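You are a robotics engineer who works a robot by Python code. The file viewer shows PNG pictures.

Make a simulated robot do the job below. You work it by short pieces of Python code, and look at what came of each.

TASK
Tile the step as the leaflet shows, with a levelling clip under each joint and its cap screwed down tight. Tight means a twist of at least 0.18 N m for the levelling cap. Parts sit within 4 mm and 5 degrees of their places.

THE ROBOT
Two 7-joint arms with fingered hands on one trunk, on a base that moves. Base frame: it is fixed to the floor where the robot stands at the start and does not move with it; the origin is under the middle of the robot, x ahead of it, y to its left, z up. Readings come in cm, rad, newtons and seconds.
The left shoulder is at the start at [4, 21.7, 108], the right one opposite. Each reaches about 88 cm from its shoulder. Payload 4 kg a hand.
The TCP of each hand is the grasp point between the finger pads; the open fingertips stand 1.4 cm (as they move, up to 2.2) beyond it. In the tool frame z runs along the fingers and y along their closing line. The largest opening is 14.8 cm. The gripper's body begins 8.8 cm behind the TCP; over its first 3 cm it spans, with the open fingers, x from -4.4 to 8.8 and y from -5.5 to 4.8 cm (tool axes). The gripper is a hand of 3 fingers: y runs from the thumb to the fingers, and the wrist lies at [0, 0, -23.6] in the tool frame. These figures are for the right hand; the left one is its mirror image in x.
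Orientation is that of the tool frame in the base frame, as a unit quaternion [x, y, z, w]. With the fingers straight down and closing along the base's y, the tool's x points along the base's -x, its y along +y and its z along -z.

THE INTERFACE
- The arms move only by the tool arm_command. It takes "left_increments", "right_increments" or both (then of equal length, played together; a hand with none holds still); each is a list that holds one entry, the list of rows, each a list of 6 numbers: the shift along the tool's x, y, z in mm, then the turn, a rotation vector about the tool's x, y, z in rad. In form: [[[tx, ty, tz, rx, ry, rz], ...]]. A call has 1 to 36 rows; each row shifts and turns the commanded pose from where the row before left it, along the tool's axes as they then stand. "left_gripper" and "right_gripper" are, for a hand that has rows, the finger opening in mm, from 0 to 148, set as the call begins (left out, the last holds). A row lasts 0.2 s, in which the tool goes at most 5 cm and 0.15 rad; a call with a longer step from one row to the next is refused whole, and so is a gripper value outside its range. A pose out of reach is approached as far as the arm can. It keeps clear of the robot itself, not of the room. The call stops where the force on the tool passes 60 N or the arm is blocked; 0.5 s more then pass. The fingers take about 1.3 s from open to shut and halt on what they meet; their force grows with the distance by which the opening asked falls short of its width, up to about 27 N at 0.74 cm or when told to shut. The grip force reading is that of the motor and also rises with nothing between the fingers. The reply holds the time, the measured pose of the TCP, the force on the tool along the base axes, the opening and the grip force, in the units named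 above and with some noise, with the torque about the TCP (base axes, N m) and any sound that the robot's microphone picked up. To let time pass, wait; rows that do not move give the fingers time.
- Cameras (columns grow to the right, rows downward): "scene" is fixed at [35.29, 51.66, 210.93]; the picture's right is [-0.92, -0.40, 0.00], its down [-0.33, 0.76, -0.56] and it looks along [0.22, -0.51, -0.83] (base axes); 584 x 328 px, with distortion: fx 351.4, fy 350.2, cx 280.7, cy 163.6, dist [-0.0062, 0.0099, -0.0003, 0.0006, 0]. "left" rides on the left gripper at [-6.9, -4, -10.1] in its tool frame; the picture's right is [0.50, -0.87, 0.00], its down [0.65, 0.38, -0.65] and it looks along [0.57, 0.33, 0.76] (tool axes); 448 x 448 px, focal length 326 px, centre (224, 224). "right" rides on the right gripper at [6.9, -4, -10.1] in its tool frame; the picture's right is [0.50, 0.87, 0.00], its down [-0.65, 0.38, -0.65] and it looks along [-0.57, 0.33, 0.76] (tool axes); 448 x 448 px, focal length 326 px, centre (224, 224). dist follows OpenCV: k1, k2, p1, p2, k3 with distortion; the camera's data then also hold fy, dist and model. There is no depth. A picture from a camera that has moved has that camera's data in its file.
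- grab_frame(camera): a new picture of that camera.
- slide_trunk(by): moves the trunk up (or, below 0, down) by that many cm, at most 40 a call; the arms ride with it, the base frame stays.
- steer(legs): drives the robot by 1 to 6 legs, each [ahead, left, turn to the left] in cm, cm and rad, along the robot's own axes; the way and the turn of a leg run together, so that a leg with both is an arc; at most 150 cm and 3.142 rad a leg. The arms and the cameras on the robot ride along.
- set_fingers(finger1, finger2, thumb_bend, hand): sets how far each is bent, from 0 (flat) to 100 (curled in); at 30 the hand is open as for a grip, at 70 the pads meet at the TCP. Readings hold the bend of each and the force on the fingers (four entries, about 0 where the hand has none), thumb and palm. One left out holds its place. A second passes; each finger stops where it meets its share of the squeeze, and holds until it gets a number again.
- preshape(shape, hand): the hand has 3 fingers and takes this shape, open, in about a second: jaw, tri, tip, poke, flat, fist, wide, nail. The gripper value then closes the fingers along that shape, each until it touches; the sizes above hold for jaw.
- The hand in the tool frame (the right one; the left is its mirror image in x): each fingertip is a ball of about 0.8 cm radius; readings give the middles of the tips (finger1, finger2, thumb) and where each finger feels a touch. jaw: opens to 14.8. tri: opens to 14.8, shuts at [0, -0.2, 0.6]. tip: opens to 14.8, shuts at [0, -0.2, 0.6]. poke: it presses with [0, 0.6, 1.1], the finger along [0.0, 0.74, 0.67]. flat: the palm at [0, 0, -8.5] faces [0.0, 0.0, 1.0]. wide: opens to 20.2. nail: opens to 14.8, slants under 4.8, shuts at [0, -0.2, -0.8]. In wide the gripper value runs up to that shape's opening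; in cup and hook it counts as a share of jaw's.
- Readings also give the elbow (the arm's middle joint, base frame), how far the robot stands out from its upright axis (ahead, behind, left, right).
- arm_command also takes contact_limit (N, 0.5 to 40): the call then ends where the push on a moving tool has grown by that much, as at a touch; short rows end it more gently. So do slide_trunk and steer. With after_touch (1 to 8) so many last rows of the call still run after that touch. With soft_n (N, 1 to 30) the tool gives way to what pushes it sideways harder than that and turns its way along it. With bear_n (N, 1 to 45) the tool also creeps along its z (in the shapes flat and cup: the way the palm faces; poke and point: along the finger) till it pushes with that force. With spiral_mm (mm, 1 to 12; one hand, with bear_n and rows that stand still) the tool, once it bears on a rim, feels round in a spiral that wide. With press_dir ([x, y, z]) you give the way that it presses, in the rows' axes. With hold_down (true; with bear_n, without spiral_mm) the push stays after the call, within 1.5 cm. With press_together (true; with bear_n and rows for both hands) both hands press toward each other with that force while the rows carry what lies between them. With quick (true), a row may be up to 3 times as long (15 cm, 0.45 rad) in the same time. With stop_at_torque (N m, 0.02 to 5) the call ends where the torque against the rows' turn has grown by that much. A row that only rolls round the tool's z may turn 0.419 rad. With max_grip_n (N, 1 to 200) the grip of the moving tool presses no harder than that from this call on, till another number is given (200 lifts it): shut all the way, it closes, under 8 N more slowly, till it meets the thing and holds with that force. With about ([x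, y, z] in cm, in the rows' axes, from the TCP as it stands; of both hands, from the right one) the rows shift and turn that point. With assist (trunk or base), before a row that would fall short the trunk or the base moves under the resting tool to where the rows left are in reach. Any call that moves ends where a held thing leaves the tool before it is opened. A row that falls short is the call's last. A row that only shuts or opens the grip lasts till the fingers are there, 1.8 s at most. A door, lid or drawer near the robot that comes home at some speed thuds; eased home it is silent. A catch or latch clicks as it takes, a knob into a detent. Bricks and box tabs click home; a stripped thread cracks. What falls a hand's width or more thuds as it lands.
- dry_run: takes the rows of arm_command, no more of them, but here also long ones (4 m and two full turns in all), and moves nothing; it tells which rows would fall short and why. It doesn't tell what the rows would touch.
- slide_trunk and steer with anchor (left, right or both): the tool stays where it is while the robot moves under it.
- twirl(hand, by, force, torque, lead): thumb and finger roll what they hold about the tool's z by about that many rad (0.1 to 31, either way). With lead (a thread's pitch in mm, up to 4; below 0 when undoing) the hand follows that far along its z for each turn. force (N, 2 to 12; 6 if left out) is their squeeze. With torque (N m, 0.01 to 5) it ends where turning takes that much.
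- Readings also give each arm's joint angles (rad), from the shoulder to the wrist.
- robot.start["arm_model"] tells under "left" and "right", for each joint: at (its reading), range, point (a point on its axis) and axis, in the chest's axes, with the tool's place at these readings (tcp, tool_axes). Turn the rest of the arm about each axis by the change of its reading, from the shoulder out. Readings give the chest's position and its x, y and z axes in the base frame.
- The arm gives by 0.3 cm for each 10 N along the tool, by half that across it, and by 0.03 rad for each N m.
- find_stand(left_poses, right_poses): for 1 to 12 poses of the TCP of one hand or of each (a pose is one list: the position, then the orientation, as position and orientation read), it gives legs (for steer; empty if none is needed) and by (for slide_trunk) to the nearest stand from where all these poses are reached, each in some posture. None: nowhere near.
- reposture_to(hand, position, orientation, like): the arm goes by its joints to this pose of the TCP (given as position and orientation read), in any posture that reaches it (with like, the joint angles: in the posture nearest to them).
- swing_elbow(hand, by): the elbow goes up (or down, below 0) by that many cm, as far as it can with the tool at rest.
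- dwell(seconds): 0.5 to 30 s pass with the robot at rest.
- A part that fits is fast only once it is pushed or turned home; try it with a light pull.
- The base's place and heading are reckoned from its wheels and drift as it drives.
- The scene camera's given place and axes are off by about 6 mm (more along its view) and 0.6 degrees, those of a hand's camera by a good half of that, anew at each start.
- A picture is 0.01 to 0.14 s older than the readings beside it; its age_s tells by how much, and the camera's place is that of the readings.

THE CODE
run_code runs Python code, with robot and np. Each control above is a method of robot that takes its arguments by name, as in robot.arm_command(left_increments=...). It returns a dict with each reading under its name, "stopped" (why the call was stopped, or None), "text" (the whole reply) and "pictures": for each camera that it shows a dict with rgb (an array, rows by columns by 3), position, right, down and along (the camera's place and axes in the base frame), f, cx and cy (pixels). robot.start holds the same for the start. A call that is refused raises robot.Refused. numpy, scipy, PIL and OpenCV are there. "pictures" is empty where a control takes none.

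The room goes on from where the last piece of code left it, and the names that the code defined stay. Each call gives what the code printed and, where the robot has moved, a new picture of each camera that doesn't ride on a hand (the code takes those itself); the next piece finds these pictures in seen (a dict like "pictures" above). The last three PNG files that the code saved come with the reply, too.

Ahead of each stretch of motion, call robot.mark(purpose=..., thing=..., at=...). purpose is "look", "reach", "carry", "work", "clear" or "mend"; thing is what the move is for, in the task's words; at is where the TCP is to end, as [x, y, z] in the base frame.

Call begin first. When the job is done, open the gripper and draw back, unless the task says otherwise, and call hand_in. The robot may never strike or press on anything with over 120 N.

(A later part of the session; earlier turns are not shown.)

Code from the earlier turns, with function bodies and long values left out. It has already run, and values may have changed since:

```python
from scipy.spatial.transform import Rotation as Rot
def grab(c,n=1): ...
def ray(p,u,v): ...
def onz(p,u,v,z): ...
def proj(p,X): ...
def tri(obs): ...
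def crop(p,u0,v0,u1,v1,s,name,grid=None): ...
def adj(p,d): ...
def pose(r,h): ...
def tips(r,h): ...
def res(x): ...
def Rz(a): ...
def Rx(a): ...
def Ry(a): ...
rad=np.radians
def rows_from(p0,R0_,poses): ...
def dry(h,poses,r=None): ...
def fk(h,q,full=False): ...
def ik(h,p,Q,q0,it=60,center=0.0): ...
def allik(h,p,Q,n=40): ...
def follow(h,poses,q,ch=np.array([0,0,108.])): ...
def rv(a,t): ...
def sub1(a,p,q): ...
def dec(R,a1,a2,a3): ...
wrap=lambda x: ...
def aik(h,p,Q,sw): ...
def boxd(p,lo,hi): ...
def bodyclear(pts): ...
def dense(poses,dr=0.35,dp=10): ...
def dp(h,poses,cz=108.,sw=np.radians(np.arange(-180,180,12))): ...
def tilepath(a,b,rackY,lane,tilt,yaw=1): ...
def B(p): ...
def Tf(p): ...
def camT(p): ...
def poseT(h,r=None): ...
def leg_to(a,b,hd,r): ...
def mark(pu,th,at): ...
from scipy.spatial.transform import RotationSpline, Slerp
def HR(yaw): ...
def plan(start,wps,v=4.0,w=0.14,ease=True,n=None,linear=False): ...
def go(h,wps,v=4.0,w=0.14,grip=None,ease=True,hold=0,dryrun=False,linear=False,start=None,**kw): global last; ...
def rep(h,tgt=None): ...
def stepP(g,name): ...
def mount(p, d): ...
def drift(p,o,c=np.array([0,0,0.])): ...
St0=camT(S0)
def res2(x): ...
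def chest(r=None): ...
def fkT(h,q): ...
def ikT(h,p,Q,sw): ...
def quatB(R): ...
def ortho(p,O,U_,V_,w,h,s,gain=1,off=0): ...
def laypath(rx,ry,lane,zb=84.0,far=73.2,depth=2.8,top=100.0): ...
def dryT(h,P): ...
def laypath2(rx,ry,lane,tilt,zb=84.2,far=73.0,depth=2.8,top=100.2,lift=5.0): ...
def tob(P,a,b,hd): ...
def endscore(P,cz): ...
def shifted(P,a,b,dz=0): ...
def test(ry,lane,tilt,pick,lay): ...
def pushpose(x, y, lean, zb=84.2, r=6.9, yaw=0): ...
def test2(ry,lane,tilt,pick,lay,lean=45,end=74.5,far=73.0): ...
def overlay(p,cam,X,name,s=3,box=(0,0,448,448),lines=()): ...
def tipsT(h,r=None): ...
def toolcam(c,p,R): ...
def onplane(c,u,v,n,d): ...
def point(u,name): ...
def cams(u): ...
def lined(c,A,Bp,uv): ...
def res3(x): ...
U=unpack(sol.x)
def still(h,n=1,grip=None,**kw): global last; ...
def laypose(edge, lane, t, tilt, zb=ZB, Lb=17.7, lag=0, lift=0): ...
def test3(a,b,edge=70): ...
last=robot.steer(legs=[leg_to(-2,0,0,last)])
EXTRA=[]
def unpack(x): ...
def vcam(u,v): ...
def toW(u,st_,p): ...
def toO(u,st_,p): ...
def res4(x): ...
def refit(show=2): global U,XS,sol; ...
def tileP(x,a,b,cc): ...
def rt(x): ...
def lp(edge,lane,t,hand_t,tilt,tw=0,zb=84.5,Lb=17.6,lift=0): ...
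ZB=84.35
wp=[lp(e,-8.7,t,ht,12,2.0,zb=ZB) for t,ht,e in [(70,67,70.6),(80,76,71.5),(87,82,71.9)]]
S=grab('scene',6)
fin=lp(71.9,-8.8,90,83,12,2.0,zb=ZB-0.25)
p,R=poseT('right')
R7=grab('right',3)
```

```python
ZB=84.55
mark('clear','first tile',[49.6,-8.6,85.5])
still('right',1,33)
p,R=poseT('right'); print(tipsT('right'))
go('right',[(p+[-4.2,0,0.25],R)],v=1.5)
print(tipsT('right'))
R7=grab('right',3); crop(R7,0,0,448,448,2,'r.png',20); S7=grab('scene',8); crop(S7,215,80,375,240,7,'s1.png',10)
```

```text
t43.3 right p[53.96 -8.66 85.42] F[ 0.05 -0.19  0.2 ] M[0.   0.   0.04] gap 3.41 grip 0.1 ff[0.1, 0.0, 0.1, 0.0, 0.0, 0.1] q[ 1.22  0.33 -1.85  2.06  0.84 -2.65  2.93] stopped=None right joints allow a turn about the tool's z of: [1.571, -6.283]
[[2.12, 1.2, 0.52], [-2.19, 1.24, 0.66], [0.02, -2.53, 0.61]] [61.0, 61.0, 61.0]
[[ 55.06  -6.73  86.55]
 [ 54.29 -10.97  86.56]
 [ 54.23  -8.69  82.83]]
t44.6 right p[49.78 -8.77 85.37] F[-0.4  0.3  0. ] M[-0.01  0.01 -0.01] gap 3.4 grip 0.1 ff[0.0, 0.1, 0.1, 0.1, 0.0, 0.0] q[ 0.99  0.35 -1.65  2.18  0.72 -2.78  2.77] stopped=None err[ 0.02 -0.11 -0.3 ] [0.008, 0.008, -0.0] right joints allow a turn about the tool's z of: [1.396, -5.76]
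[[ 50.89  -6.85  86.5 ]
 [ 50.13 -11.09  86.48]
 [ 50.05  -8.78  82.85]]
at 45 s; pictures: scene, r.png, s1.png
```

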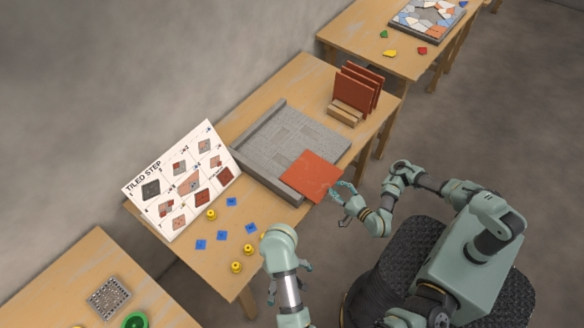

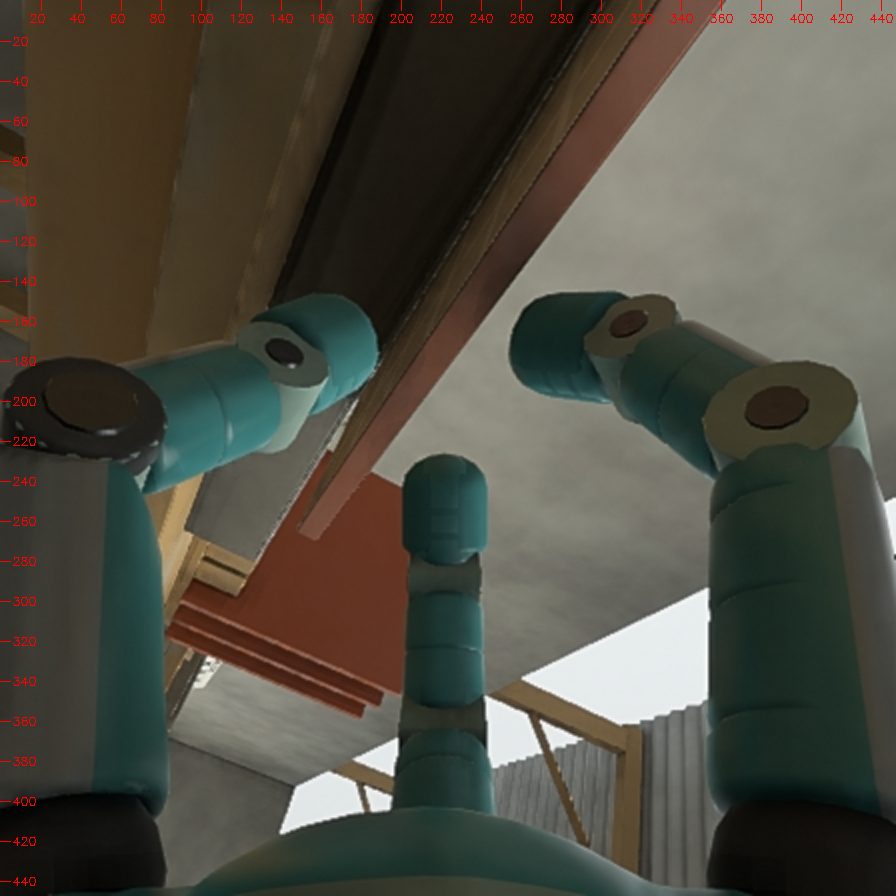

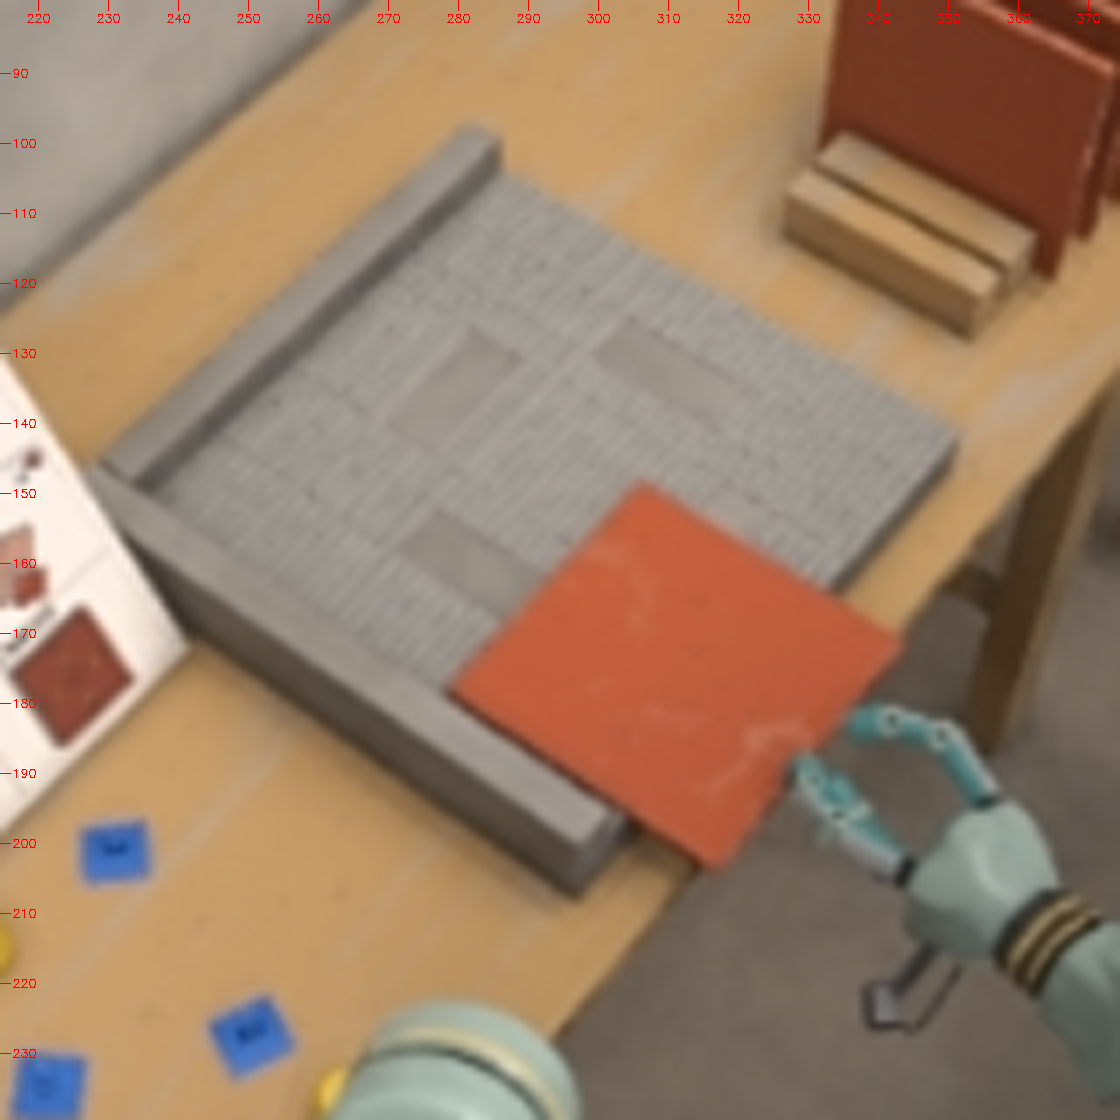

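```python
EXTRA.append(lambda u:(u['g'][3]-84.55)/0.1)
refit(0 or 1)
def sceneO(st_): 
    o=U['ods'][st_]; return drift(drift(mount(St0,U['dS']),U['ods'][0]),np.r_[toO(U,st_,[0,0,0])[:2],-o[2]])
sc=sceneO(2)
T1=np.array([onz(sc,*uv,ZB+0.8) for uv in [(278.3,178),(306.3,148),(343.7,171.7),(317,204)]]); print(T1,T1.mean(0))
print('wall',toO(U,2,point(U,'nl bed')),toO(U,2,point(U,'in bed')))
c=mount(camT(R7),U['dR']); print(onplane(c,149,264.5,np.array([1.,0,0]),52.0),onplane(c,158.5,270,np.array([1.,0,0]),52.0),onplane(c,327,0,np.array([1.,0,0]),52.0),onplane(c,360,0,np.array([1.,0,0]),52.0))
pp=pushpose(50.0,-8.7,45,ZB); s=poseT('right'); ps=plan(s,[pp],v=3,w=0.13)
for i,(p,R) in enumerate(ps):
    r=min(6.9,2.5+(i+1)*1.1); print(i,[(p+R@np.array([r*np.cos(a),r*np.sin(a),1.0])).round(1) for a in rad([30,150,270])])
go('right',[pp,pushpose(75,-7,45,ZB)],dryrun=True)
```

```text
cost 90.1 335
g [95.846  2.667  0.003 84.53   3.795  2.901 38.011  2.764 20.193 10.086  4.89   2.091]
dR [ 0.008 -0.114 -0.444 -0.004  0.005 -0.004]
dL [-0.042 -0.027 -0.212 -0.002  0.002 -0.003]
ods [array([ 0.24 , -0.292, -0.002]), array([0., 0., 0.]), array([-0.093,  0.035, -0.006])]
L 0.24 []
[[ 71.31   1.31  85.35]
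 [ 71.77 -18.54  85.35]
 [ 51.97 -18.52  85.35]
 [ 51.56   0.95  85.35]] [61.65 -8.7  85.35]
wall [57.91  2.85 84.53] [95.92  3.17 84.53]
[ 52.   -19.07  84.6 ] [ 52.   -19.18  85.36] [52.   -1.41 84.45] [52.   -0.94 85.22]
0 [array([51.7, -5.9, 87. ]), array([ 50.6, -12. ,  87.2]), array([50.2, -9. , 81.8])]
1 [array([52. , -4.7, 87.4]), array([ 51.1, -12.7,  88.4]), array([50. , -9.4, 81. ])]
2 [array([52.2, -3.4, 87.5]), array([ 51.8, -13.2,  89.6]), array([ 49.6, -10. ,  80.4])]
3 [array([52.3, -2.1, 87.4]), array([ 52.6, -13.5,  90.9]), array([ 49.2, -10.8,  79.8])]
4 [array([52.1, -1.9, 87.1]), array([ 53.4, -13. ,  91.4]), array([ 49.1, -11.4,  80.4])]
5 [array([51.9, -1.9, 86.7]), array([ 54.1, -12.4,  91.9]), array([ 49.1, -12. ,  81. ])]
6 [array([51.6, -1.8, 86.4]), array([ 54.8, -11.8,  92.2]), array([ 49.1, -12.6,  81.7])]
7 [array([51.3, -1.9, 86.1]), array([ 55.5, -11.1,  92.5]), array([ 49.2, -13.1,  82.5])]
8 [array([51. , -2. , 85.8]), array([ 56.1, -10.4,  92.7]), array([ 49.4, -13.6,  83.3])]
9 [array([50.6, -2.3, 85.6]), array([56.7, -9.7, 92.8]), array([ 49.6, -14.1,  84.1])]
10 [array([50.3, -2.6, 85.5]), array([57.2, -9. , 92.8]), array([ 49.9, -14.5,  85. ])]
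11 [array([50.1, -2.7, 85.4]), array([57.4, -8.7, 92.7]), array([ 50.1, -14.7,  85.4])]
17 every row is in reach
right fingertips at the last pose, as now bent (base frame): [[72.0, -25.4, 87.5], [74.0, -28.1, 90.1], [70.9, -29.4, 87.5]]
at 45 s; pictures: scene
```

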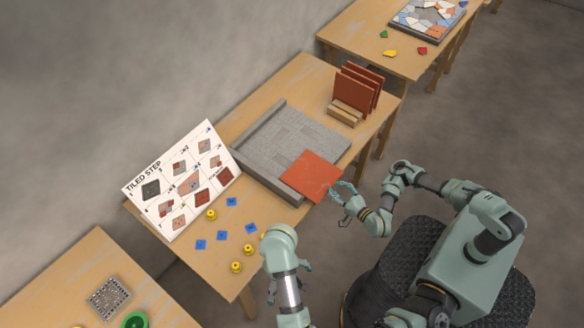

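```python
mark('reach','first tile',pushpose(49.8,-8.9,45,ZB)[0])
pp=pushpose(49.8,-8.9,45,ZB); s=poseT('right')
mid=((s[0]+pp[0])/2+[-1.0,0,1.2],Slerp([0,1],Rot.from_matrix([s[1],pp[1]]))(0.5).as_matrix())
go('right',[mid,pp],v=3,w=0.14,grip=120)
print(tipsT('right'),last['right_fingertips'])
R8=grab('right',3); crop(R8,0,0,448,448,2,'r.png',20); S8=grab('scene',6); crop(S8,215,80,375,240,6,'s1.png',10)
```

```text
t47.4 right p[51.54 -8.76 88.72] F[-0.34  0.11 -0.9 ] M[ 0.01  0.   -0.01] gap 11.94 grip 0.1 ff[0.0, 0.0, 0.0, 0.0, 0.0, 0.0] q[ 1.51  0.51 -1.59  2.21  1.4  -2.04  1.3 ] stopped=None err[-0.06  0.14  0.14] [-0.004, -0.003, 0.006] right joints allow a turn about the tool's z of: [1.745, -4.712]
[[ 49.56  -3.01  85.88]
 [ 56.73  -8.7   93.16]
 [ 49.56 -14.54  85.91]] [[5.8, 3.31, 0.61], [-5.89, 3.41, 0.55], [0.09, -6.7, 0.57]]
at 47 s; pictures: scene, r.png, s1.png
```

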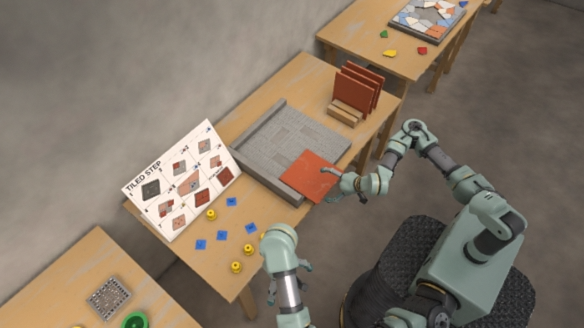

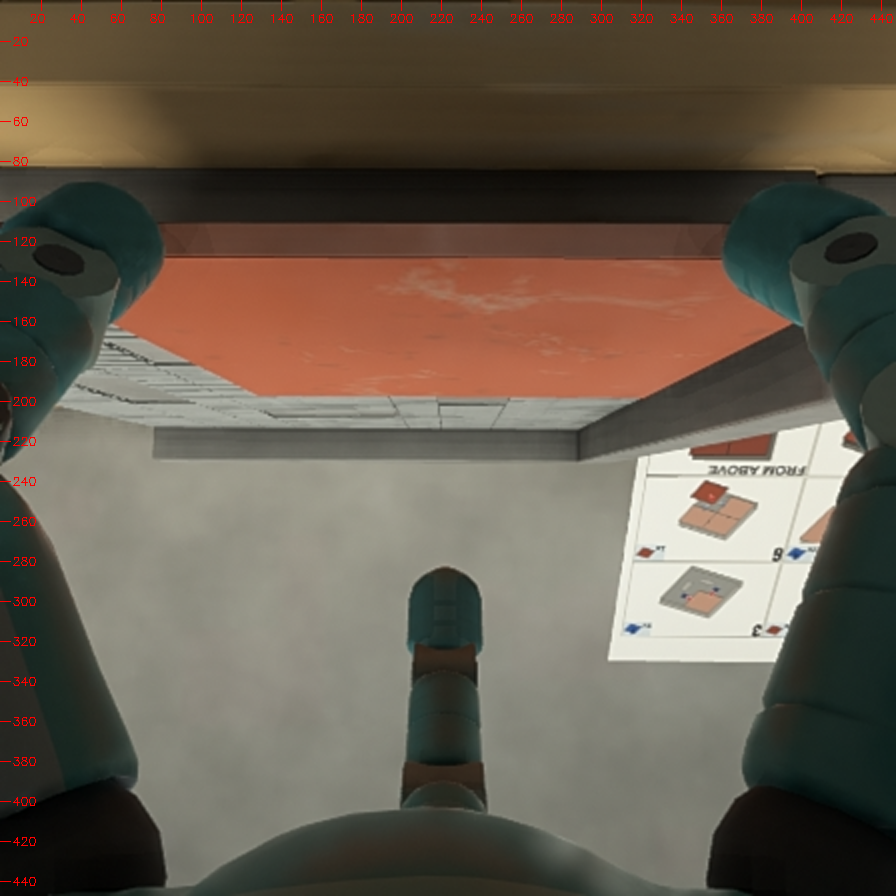

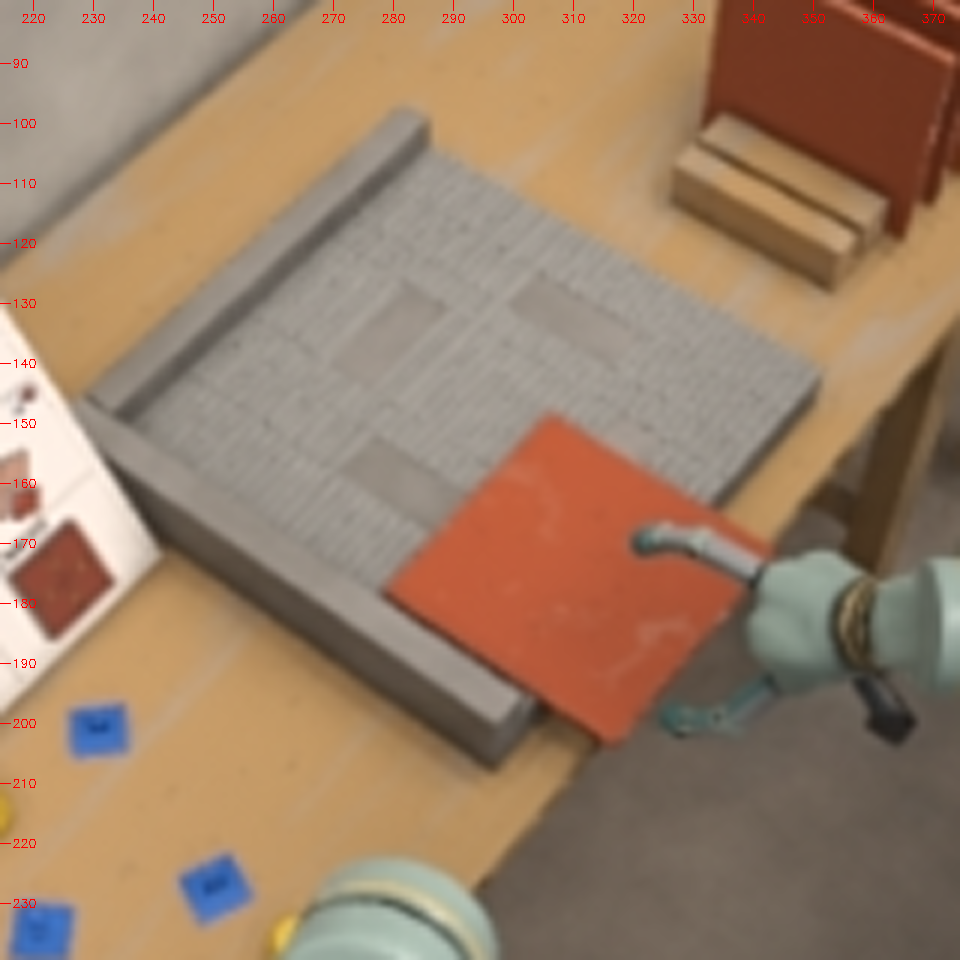

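```python
c=mount(camT(R8),U['dR']); exx=np.array([1.,0,0])
print('tip bottom',onplane(c,48,90,exx,49.6),onplane(c,395,91,exx,49.6)); print('tile far',onz(c,128,197,ZB+0.8),onz(c,321,198.5,ZB+0.8),'near',onz(c,100,128,ZB+0.8),onz(c,350,129,ZB+0.8),'wall corner',onplane(c,288.5,214.5,exx,95.9))
def pushpose(x,y,lean,zb=None,r=6.7,yaw=0,hh=0.95):
    zb=ZB if zb is None else zb
    R=Rz(rad(yaw))@Ry(-rad(lean))@HR(-30); mid=np.array([np.cos(rad(-30)),np.sin(rad(-30)),0])*r/2+[0,0,0.58]
    return np.array([x,y,zb+hh])-R@mid,R
mark('work','first tile',pushpose(75,-6.8,45)[0])
go('right',[pushpose(50.6,-8.9,45),pushpose(53,-8.9,45),pushpose(63,-7.9,45)],v=1.3,hold=0)
print(tipsT('right'))
R8=grab('right',3); crop(R8,0,0,448,448,2,'r.png',20)
```

```text
tip bottom [ 49.6  -15.1   84.56] [49.6  -2.55 84.45]
tile far [ 70.32 -18.12  85.35] [70.16  1.03 85.35] near [ 51.22 -13.8   85.35] [51.03 -3.64 85.35] wall corner [95.9   3.11 84.45]
t50.4 right p[64.78 -7.94 88.57] F[-3.96  0.02  6.  ] M[-0.19  0.21 -0.15] gap 12.04 grip 0.0 ff[1.0, 0.0, 0.1, 0.1, 5.3, 0.0] q[ 1.46  0.4  -1.49  1.66  1.22 -1.68  0.77] stopped=None err[-0.18 -0.04  0.29] [-0.01, 0.004, -0.009] right joints allow a turn about the tool's z of: [3.142, -4.189]
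[[ 63.16  -2.17  85.86]
 [ 70.    -7.94  92.98]
 [ 62.74 -13.94  85.77]]
at 50 s; pictures: scene, r.png
```

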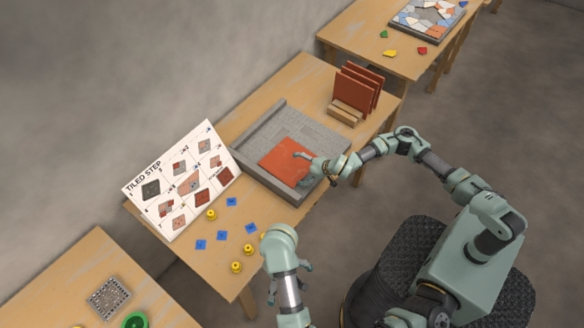

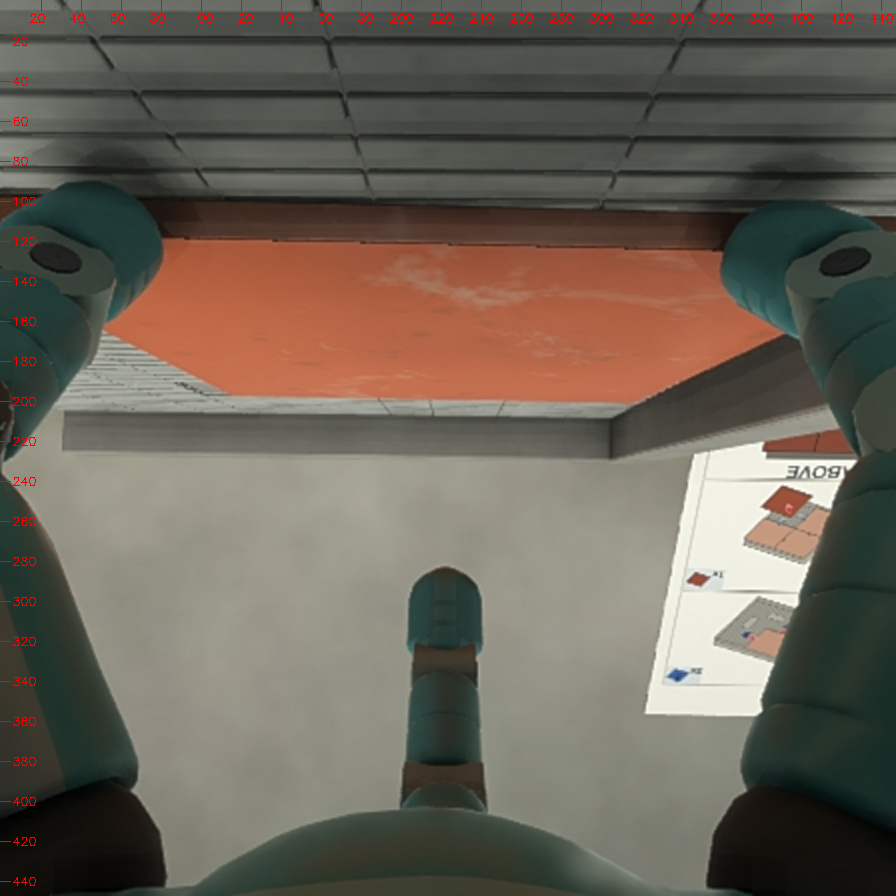

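```python
c=mount(camT(R8),U['dR'])
print('tile far',onz(c,116,196.5,ZB+0.8),onz(c,313,202,ZB+0.8),'near',onz(c,100,118.5,ZB+0.8),onz(c,350,123.5,ZB+0.8),'side',onz(c,55,165,ZB+0.8),'wall corner',onplane(c,305,209,exx,95.9))
S8=grab('scene',6); crop(S8,215,80,375,240,7,'s1.png',10); crop(R8,250,140,420,240,7,'r.png',10)
```

```text
tile far [ 81.65 -18.05  85.35] [83.73  0.91 85.35] near [ 62.94 -12.37  85.35] [63.15 -3.29 85.35] side [ 69.88 -17.62  85.35] wall corner [95.9   3.1  84.61]
at 50 s; pictures: s1.png, r.png
```

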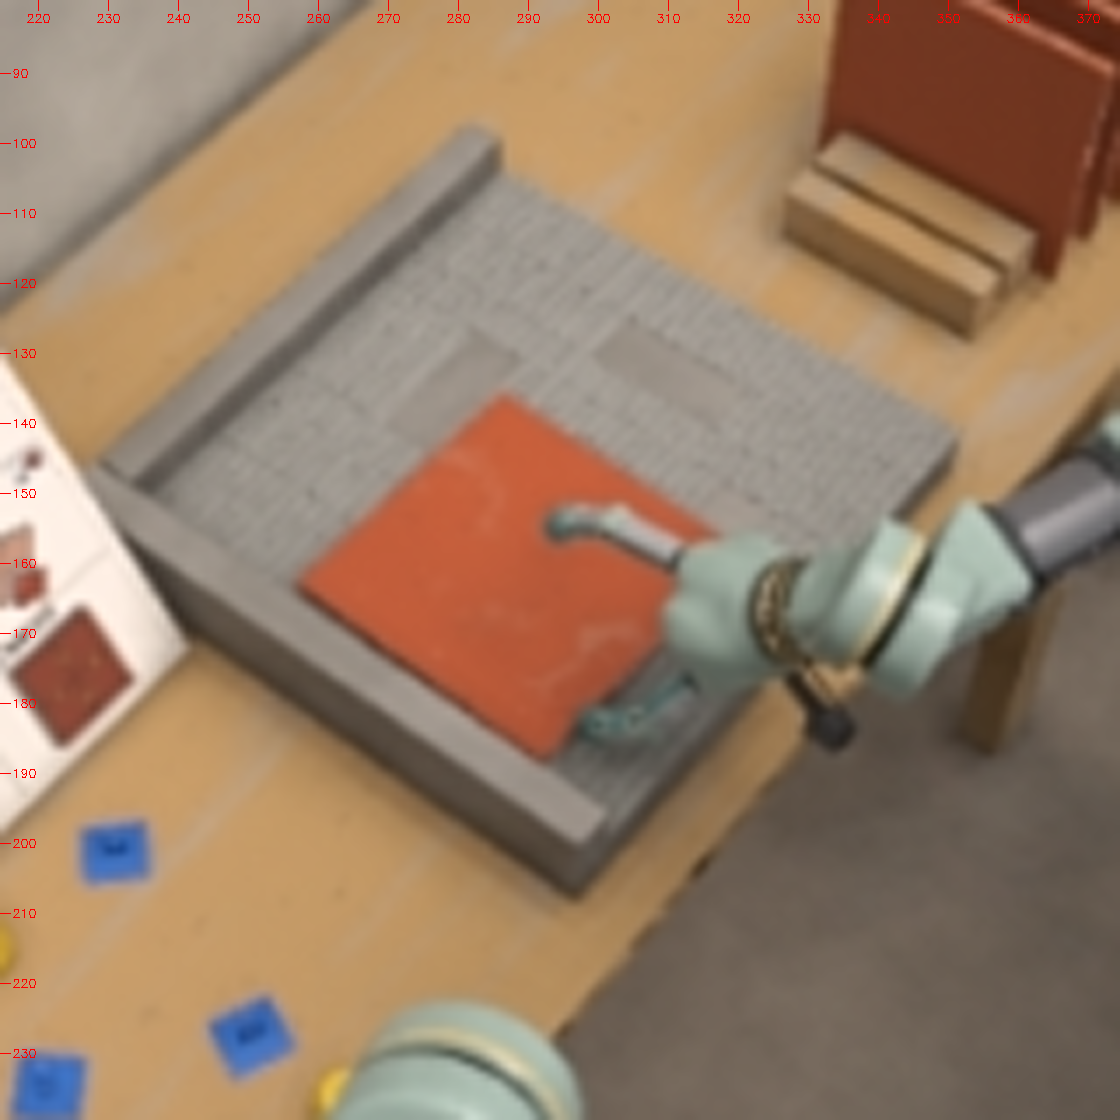

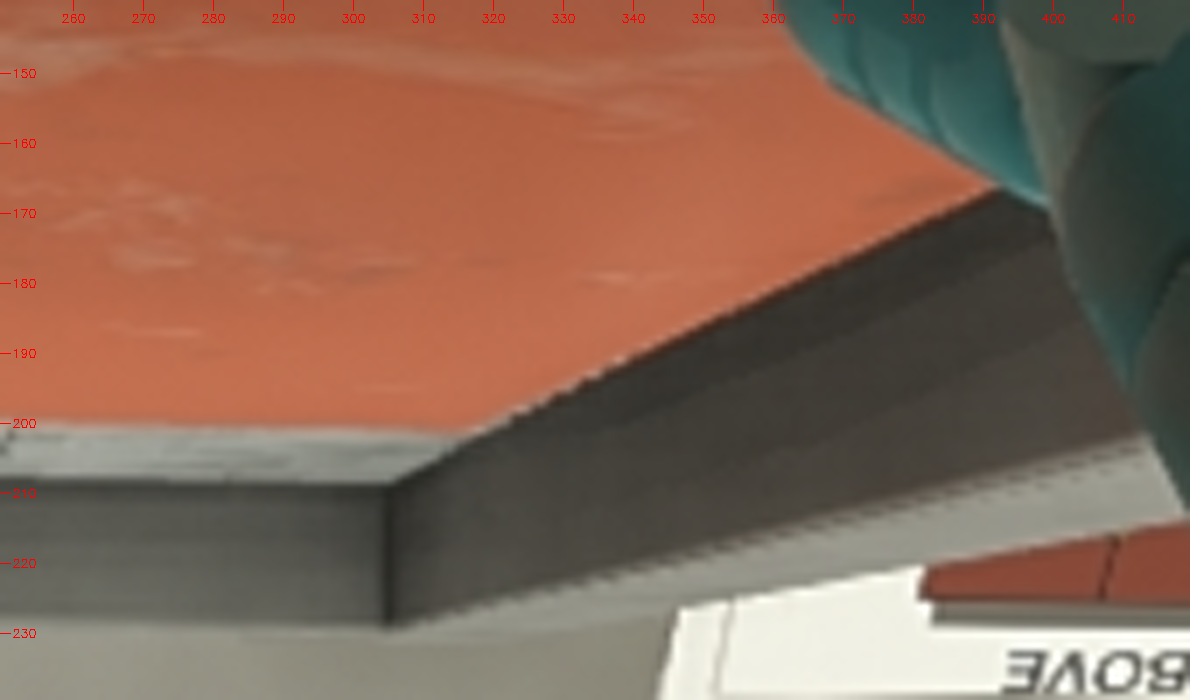

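```python
print(np.array([onz(sc,*uv,ZB+0.8) for uv in [(256.8,163),(286.5,135.5),(292.5,188.3),(315.5,154.5)]]))
for z in (0.8,0.7,0.6): print(onz(c,116,196.5,ZB+z),onz(c,319,201.3,ZB+z),onz(c,390,167,ZB+z),onz(c,55,165,ZB+z))
```

```text
[[ 83.37   1.31  85.35]
 [ 83.05 -18.53  85.35]
 [ 63.61   1.45  85.35]
 [ 66.51 -18.25  85.35]]
[ 81.65 -18.05  85.35] [83.19  1.35 85.35] [69.44  1.35 85.35] [ 69.88 -17.62  85.35]
[ 82.31 -18.27  85.25] [83.89  1.55 85.25] [69.84  1.55 85.25] [ 70.28 -17.83  85.25]
[ 82.97 -18.5   85.15] [84.58  1.75 85.15] [70.23  1.75 85.15] [ 70.69 -18.05  85.15]
at 50 s; pictures: none, as the robot has not moved
```

```python
s=pushpose(63,-7.9,45)
go('right',[pushpose(64.2,-7.75,45,hh=1.3,yaw=0.5),pushpose(71,-6.35,45,hh=1.3,yaw=1.5),pushpose(73.6,-6.1,45,hh=1.3,yaw=1.0)],v=1.3,start=s,hold=2)
print(tipsT('right'),last['right_mean force'])
R8=grab('right',3); c=mount(camT(R8),U['dR']); crop(R8,0,0,448,300,3,'r.png',20)
S8=grab('scene',6); crop(S8,215,80,375,240,7,'s1.png',10)
```

```text
t53.2 right p[75.33 -6.39 88.98] F[-5.43 -0.29  5.7 ] M[-0.23  0.3  -0.13] gap 12.12 grip 0.1 ff[2.0, 0.1, 0.0, 0.0, 6.6, 0.0] q[ 1.47  0.19 -1.42  1.06  1.18 -1.34  0.29] stopped=None err[-0.23 -0.33  0.35] [-0.004, 0.006, -0.003] right joints allow a turn about the tool's z of: [3.491, -3.316]
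[[ 73.32  -0.53  86.12]
 [ 80.55  -6.29  93.37]
 [ 73.42 -12.42  86.15]] [-5.57, 0.78, 6.54]
at 53 s; pictures: scene, r.png, s1.png
```

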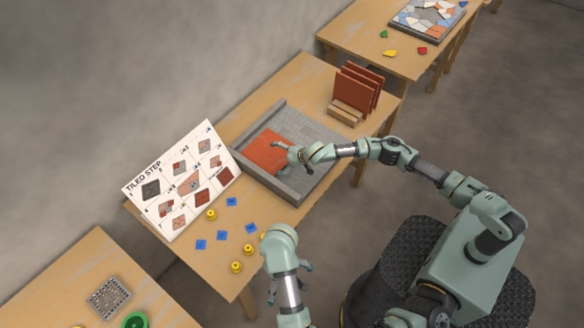

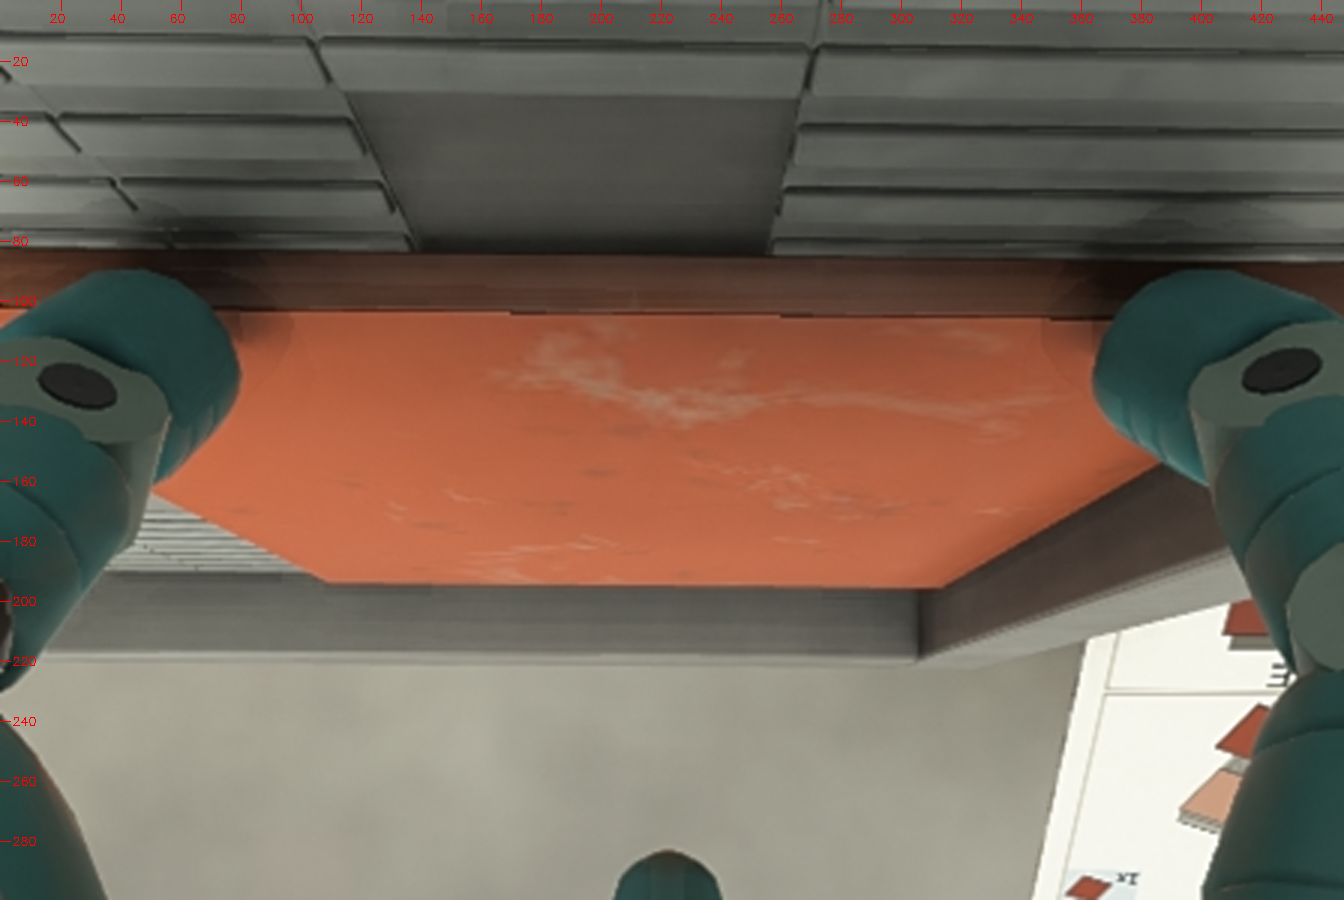

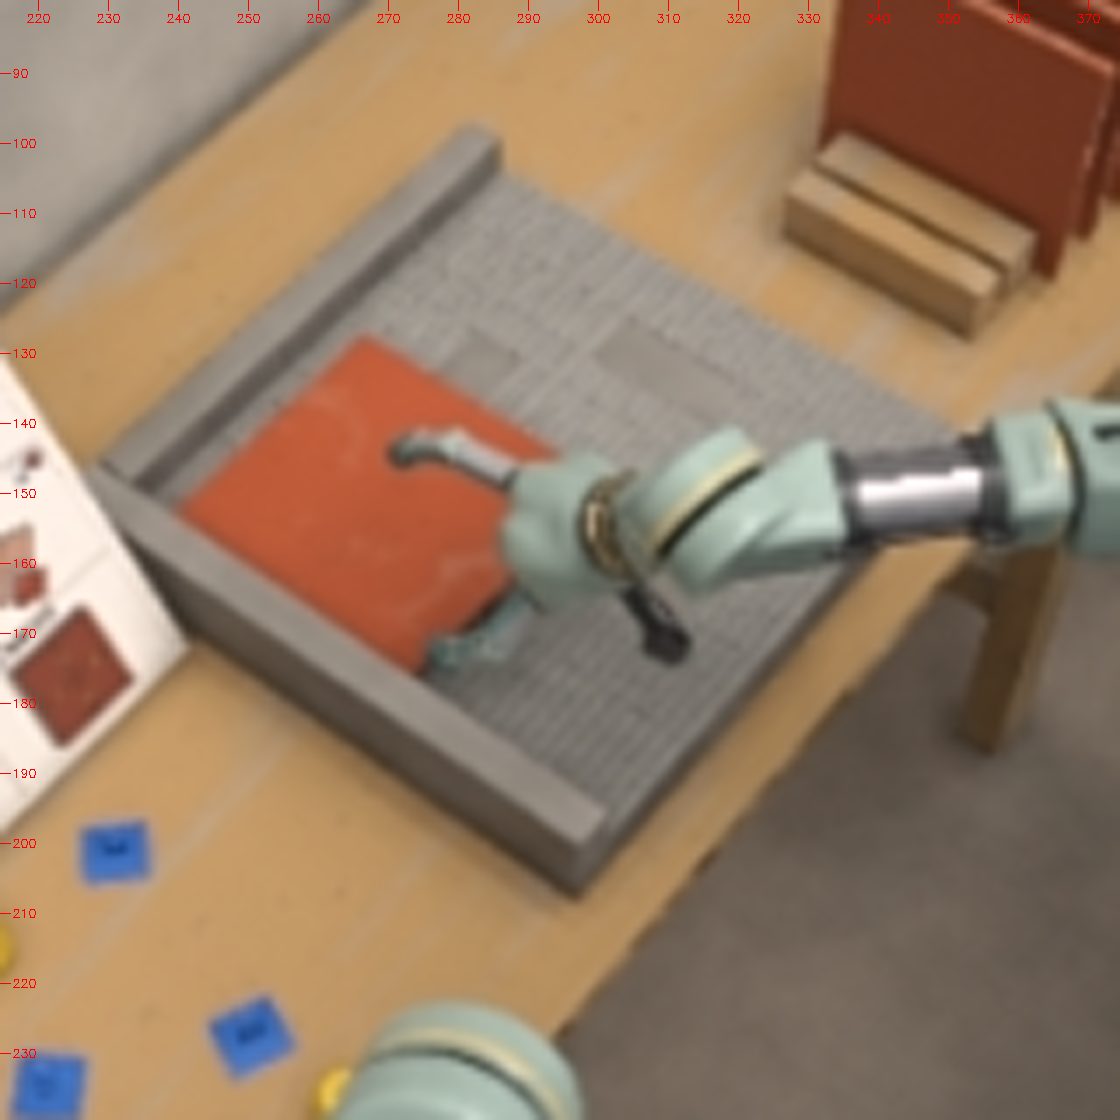

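```python
for z in (0.8,0.7): print('far',onz(c,109,193.3,ZB+z),onz(c,313.5,195.7,ZB+z),'side',onz(c,385,155,ZB+z),onz(c,51,163.5,ZB+z),'near',onz(c,80,103,ZB+z),onz(c,365,106,ZB+z))
print('bot',onz(c,80,83,ZB),onz(c,365,86,ZB),'pocket',onz(c,115,31,ZB),onz(c,265.5,33,ZB),'wall',onplane(c,305.5,219,exx,95.9),onplane(c,305.5,219,np.array([0,0,1.]),ZB+2.9))
print(np.array([onz(sc,*uv,ZB+0.8) for uv in [(240,152.5),(266.5,127),(294.5,145)]]))
```

```text
far [ 92.9  -16.61  85.35] [93.18  2.98 85.35] side [79.33  2.76 85.35] [ 81.98 -16.58  85.35] near [ 73.43 -11.28  85.35] [73.31 -1.11 85.35]
far [ 93.51 -16.81  85.25] [93.79  3.16 85.25] side [79.66  2.94 85.25] [ 82.37 -16.78  85.25] near [ 73.66 -11.38  85.25] [73.53 -1.   85.25]
bot [ 73.56 -11.37  84.55] [73.42 -1.04 84.55] pocket [70.67 -9.22 84.55] [70.62 -5.09 84.55] wall [95.9   2.92 87.38] [95.11  2.7  87.45]
[[ 92.86   1.8   85.35]
 [ 93.43 -16.62  85.35]
 [ 76.86 -16.56  85.35]]
at 53 s; pictures: none, as the robot has not moved
```

```python
s=pushpose(73.6,-6.1,45,hh=1.3,yaw=1.0)
go('right',[pushpose(75.0,-6.05,45,hh=1.15,yaw=0.6),pushpose(76.9,-5.95,45,hh=1.1,yaw=0.5)],v=0.4,start=s,ease=False,contact_limit=7)
print(tipsT('right'))
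R8=grab('right',3); c=mount(camT(R8),U['dR']); crop(R8,0,0,448,300,3,'r.png',20)
S8=grab('scene',6); crop(S8,215,80,375,240,7,'s1.png',10)
```

```text
t54.4 right p[75.87 -6.07 88.85] F[-0.6  -0.07 -0.8 ] M[ 0.01  0.   -0.01] gap 11.9 grip 0.1 ff[0.0, 0.0, 0.1, 0.0, 0.1, 0.0] q[ 1.47  0.17 -1.42  1.03  1.18 -1.33  0.27] stopped=stopped in row 3 (right hand): the force on the tool changed by as much as was asked; the commanded pose now lies on the row's line, as far along as the tool got err[-2.99 -0.14  0.42] [-0.006, 0.013, 0.004] right joints allow a turn about the tool's z of: [3.491, -3.316] stopped in row 3 (right hand): the force on the tool changed by as much as was asked; the commanded pose now lies on the row's line, as far along as the tool got
[[ 73.91  -0.32  86.08]
 [ 81.13  -5.97  93.21]
 [ 74.05 -11.77  86.22]]
at 54 s; pictures: scene, r.png, s1.png
```

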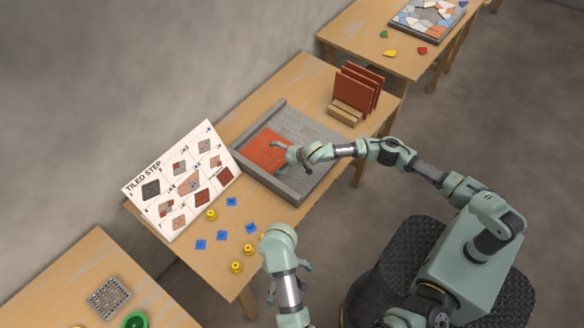

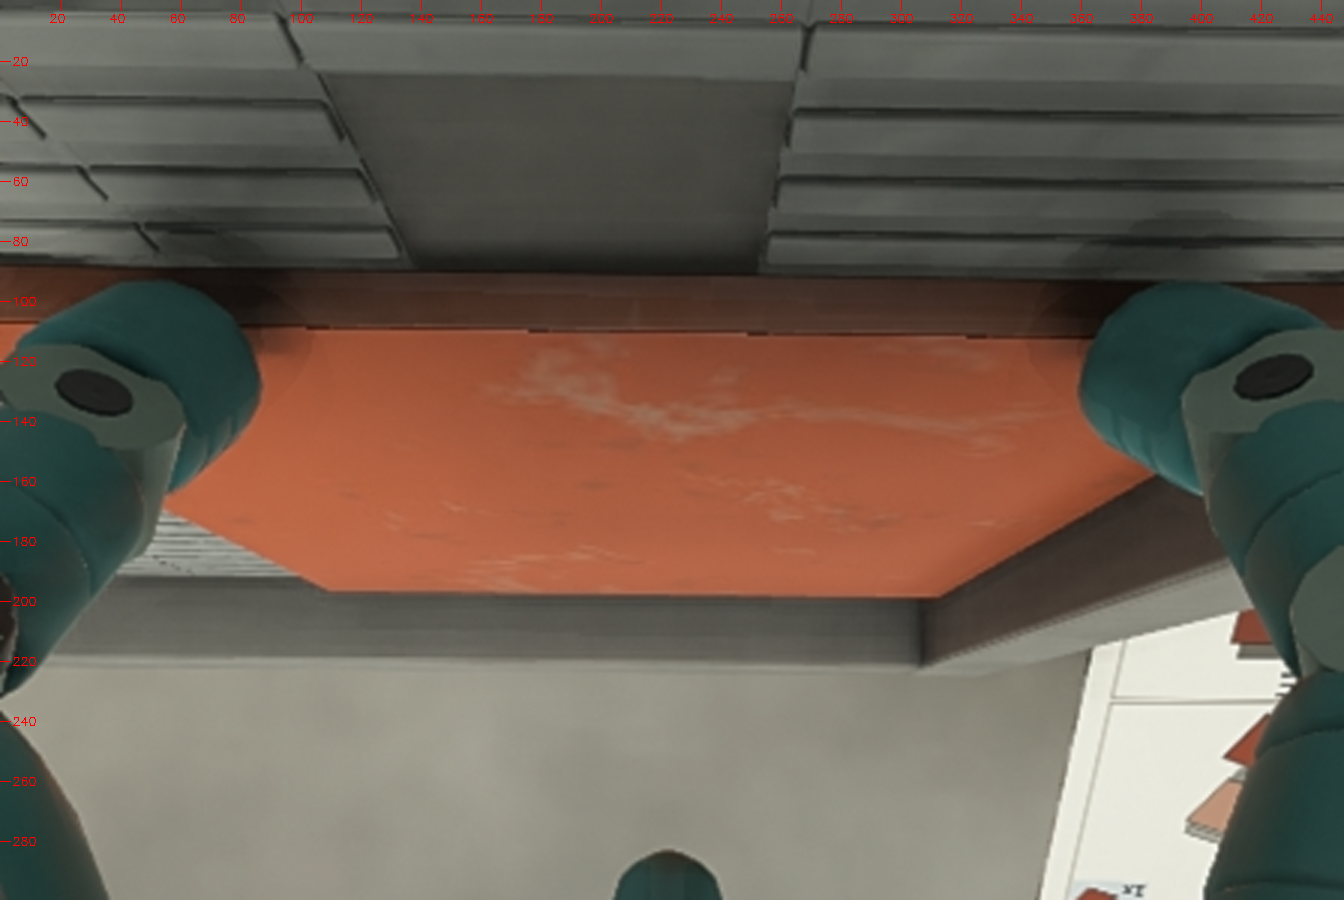

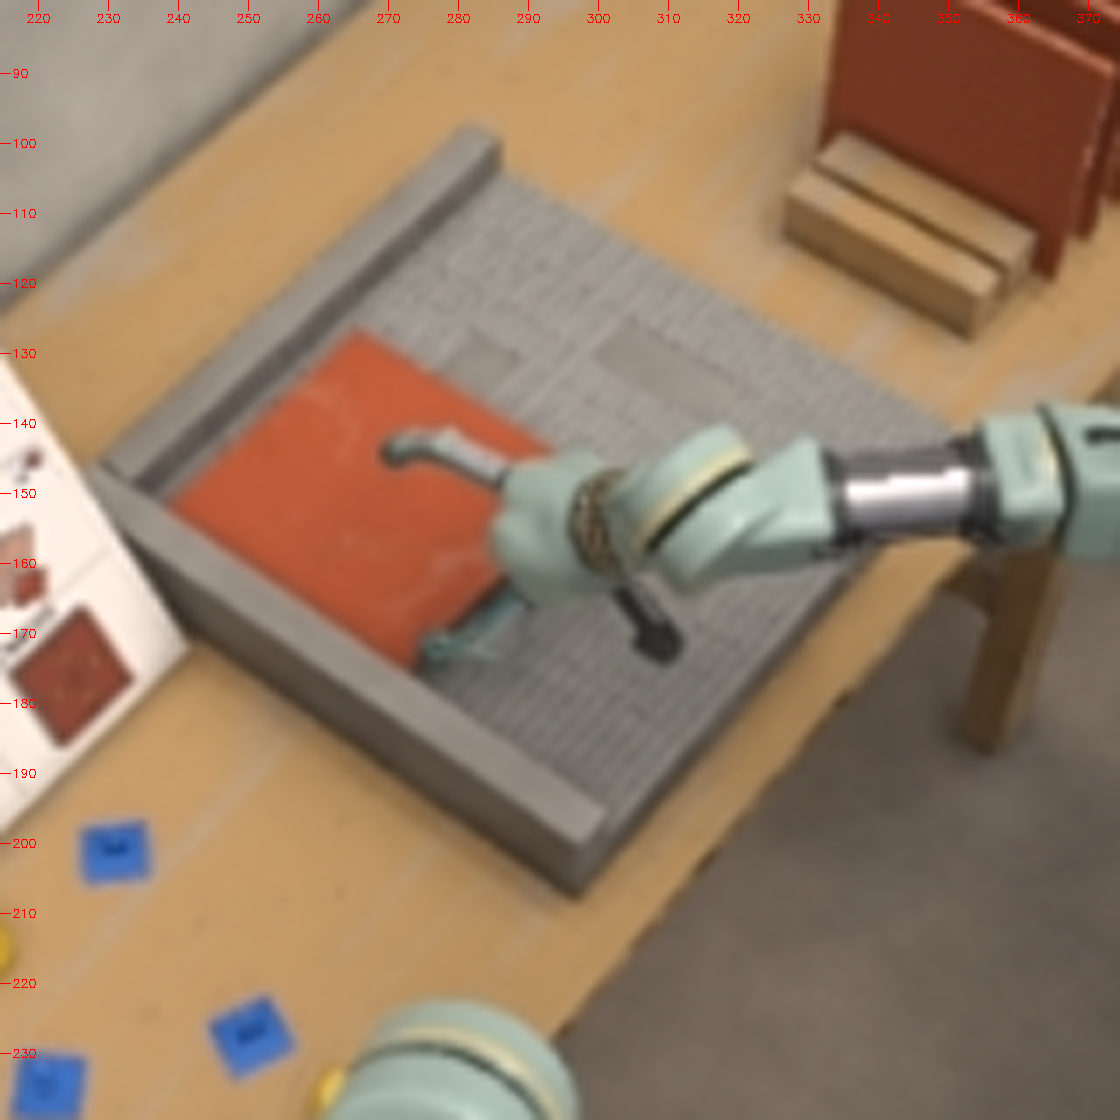

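```python
print(onz(c,80,108,ZB+0.75),onz(c,355,112.5,ZB+0.75))
go('right',[pushpose(74.0,-6.0,45,hh=1.15,yaw=0.4),pushpose(75.9,-5.85,45,hh=1.1,yaw=0.4)],v=0.5,hold=2)
print(tipsT('right'),last['right_mean force'])
R8=grab('right',3); c=mount(camT(R8),U['dR']); crop(R8,0,0,448,300,3,'r.png',20)
S8=grab('scene',6); crop(S8,215,80,375,240,7,'s1.png',10)
```

```text
[ 74.05 -11.45  85.3 ] [74.   -1.46 85.3 ]
t56.6 right p[77.31 -5.86 88.84] F[-6.86 -0.38  8.8 ] M[-0.14  0.37 -0.07] gap 12.14 grip 0.1 ff[4.0, 0.2, 0.0, 0.1, 6.0, 0.0] q[ 1.47  0.11 -1.4   0.87  1.17 -1.26  0.17] stopped=None err[-0.55 -0.03  0.41] [-0.005, 0.005, 0.0] right joints allow a turn about the tool's z of: [3.491, -3.142]
[[ 75.27   0.22  85.94]
 [ 82.53  -5.79  93.24]
 [ 75.26 -11.84  85.98]] [-6.09, 0.88, 7.8]
at 57 s; pictures: scene, r.png, s1.png
```

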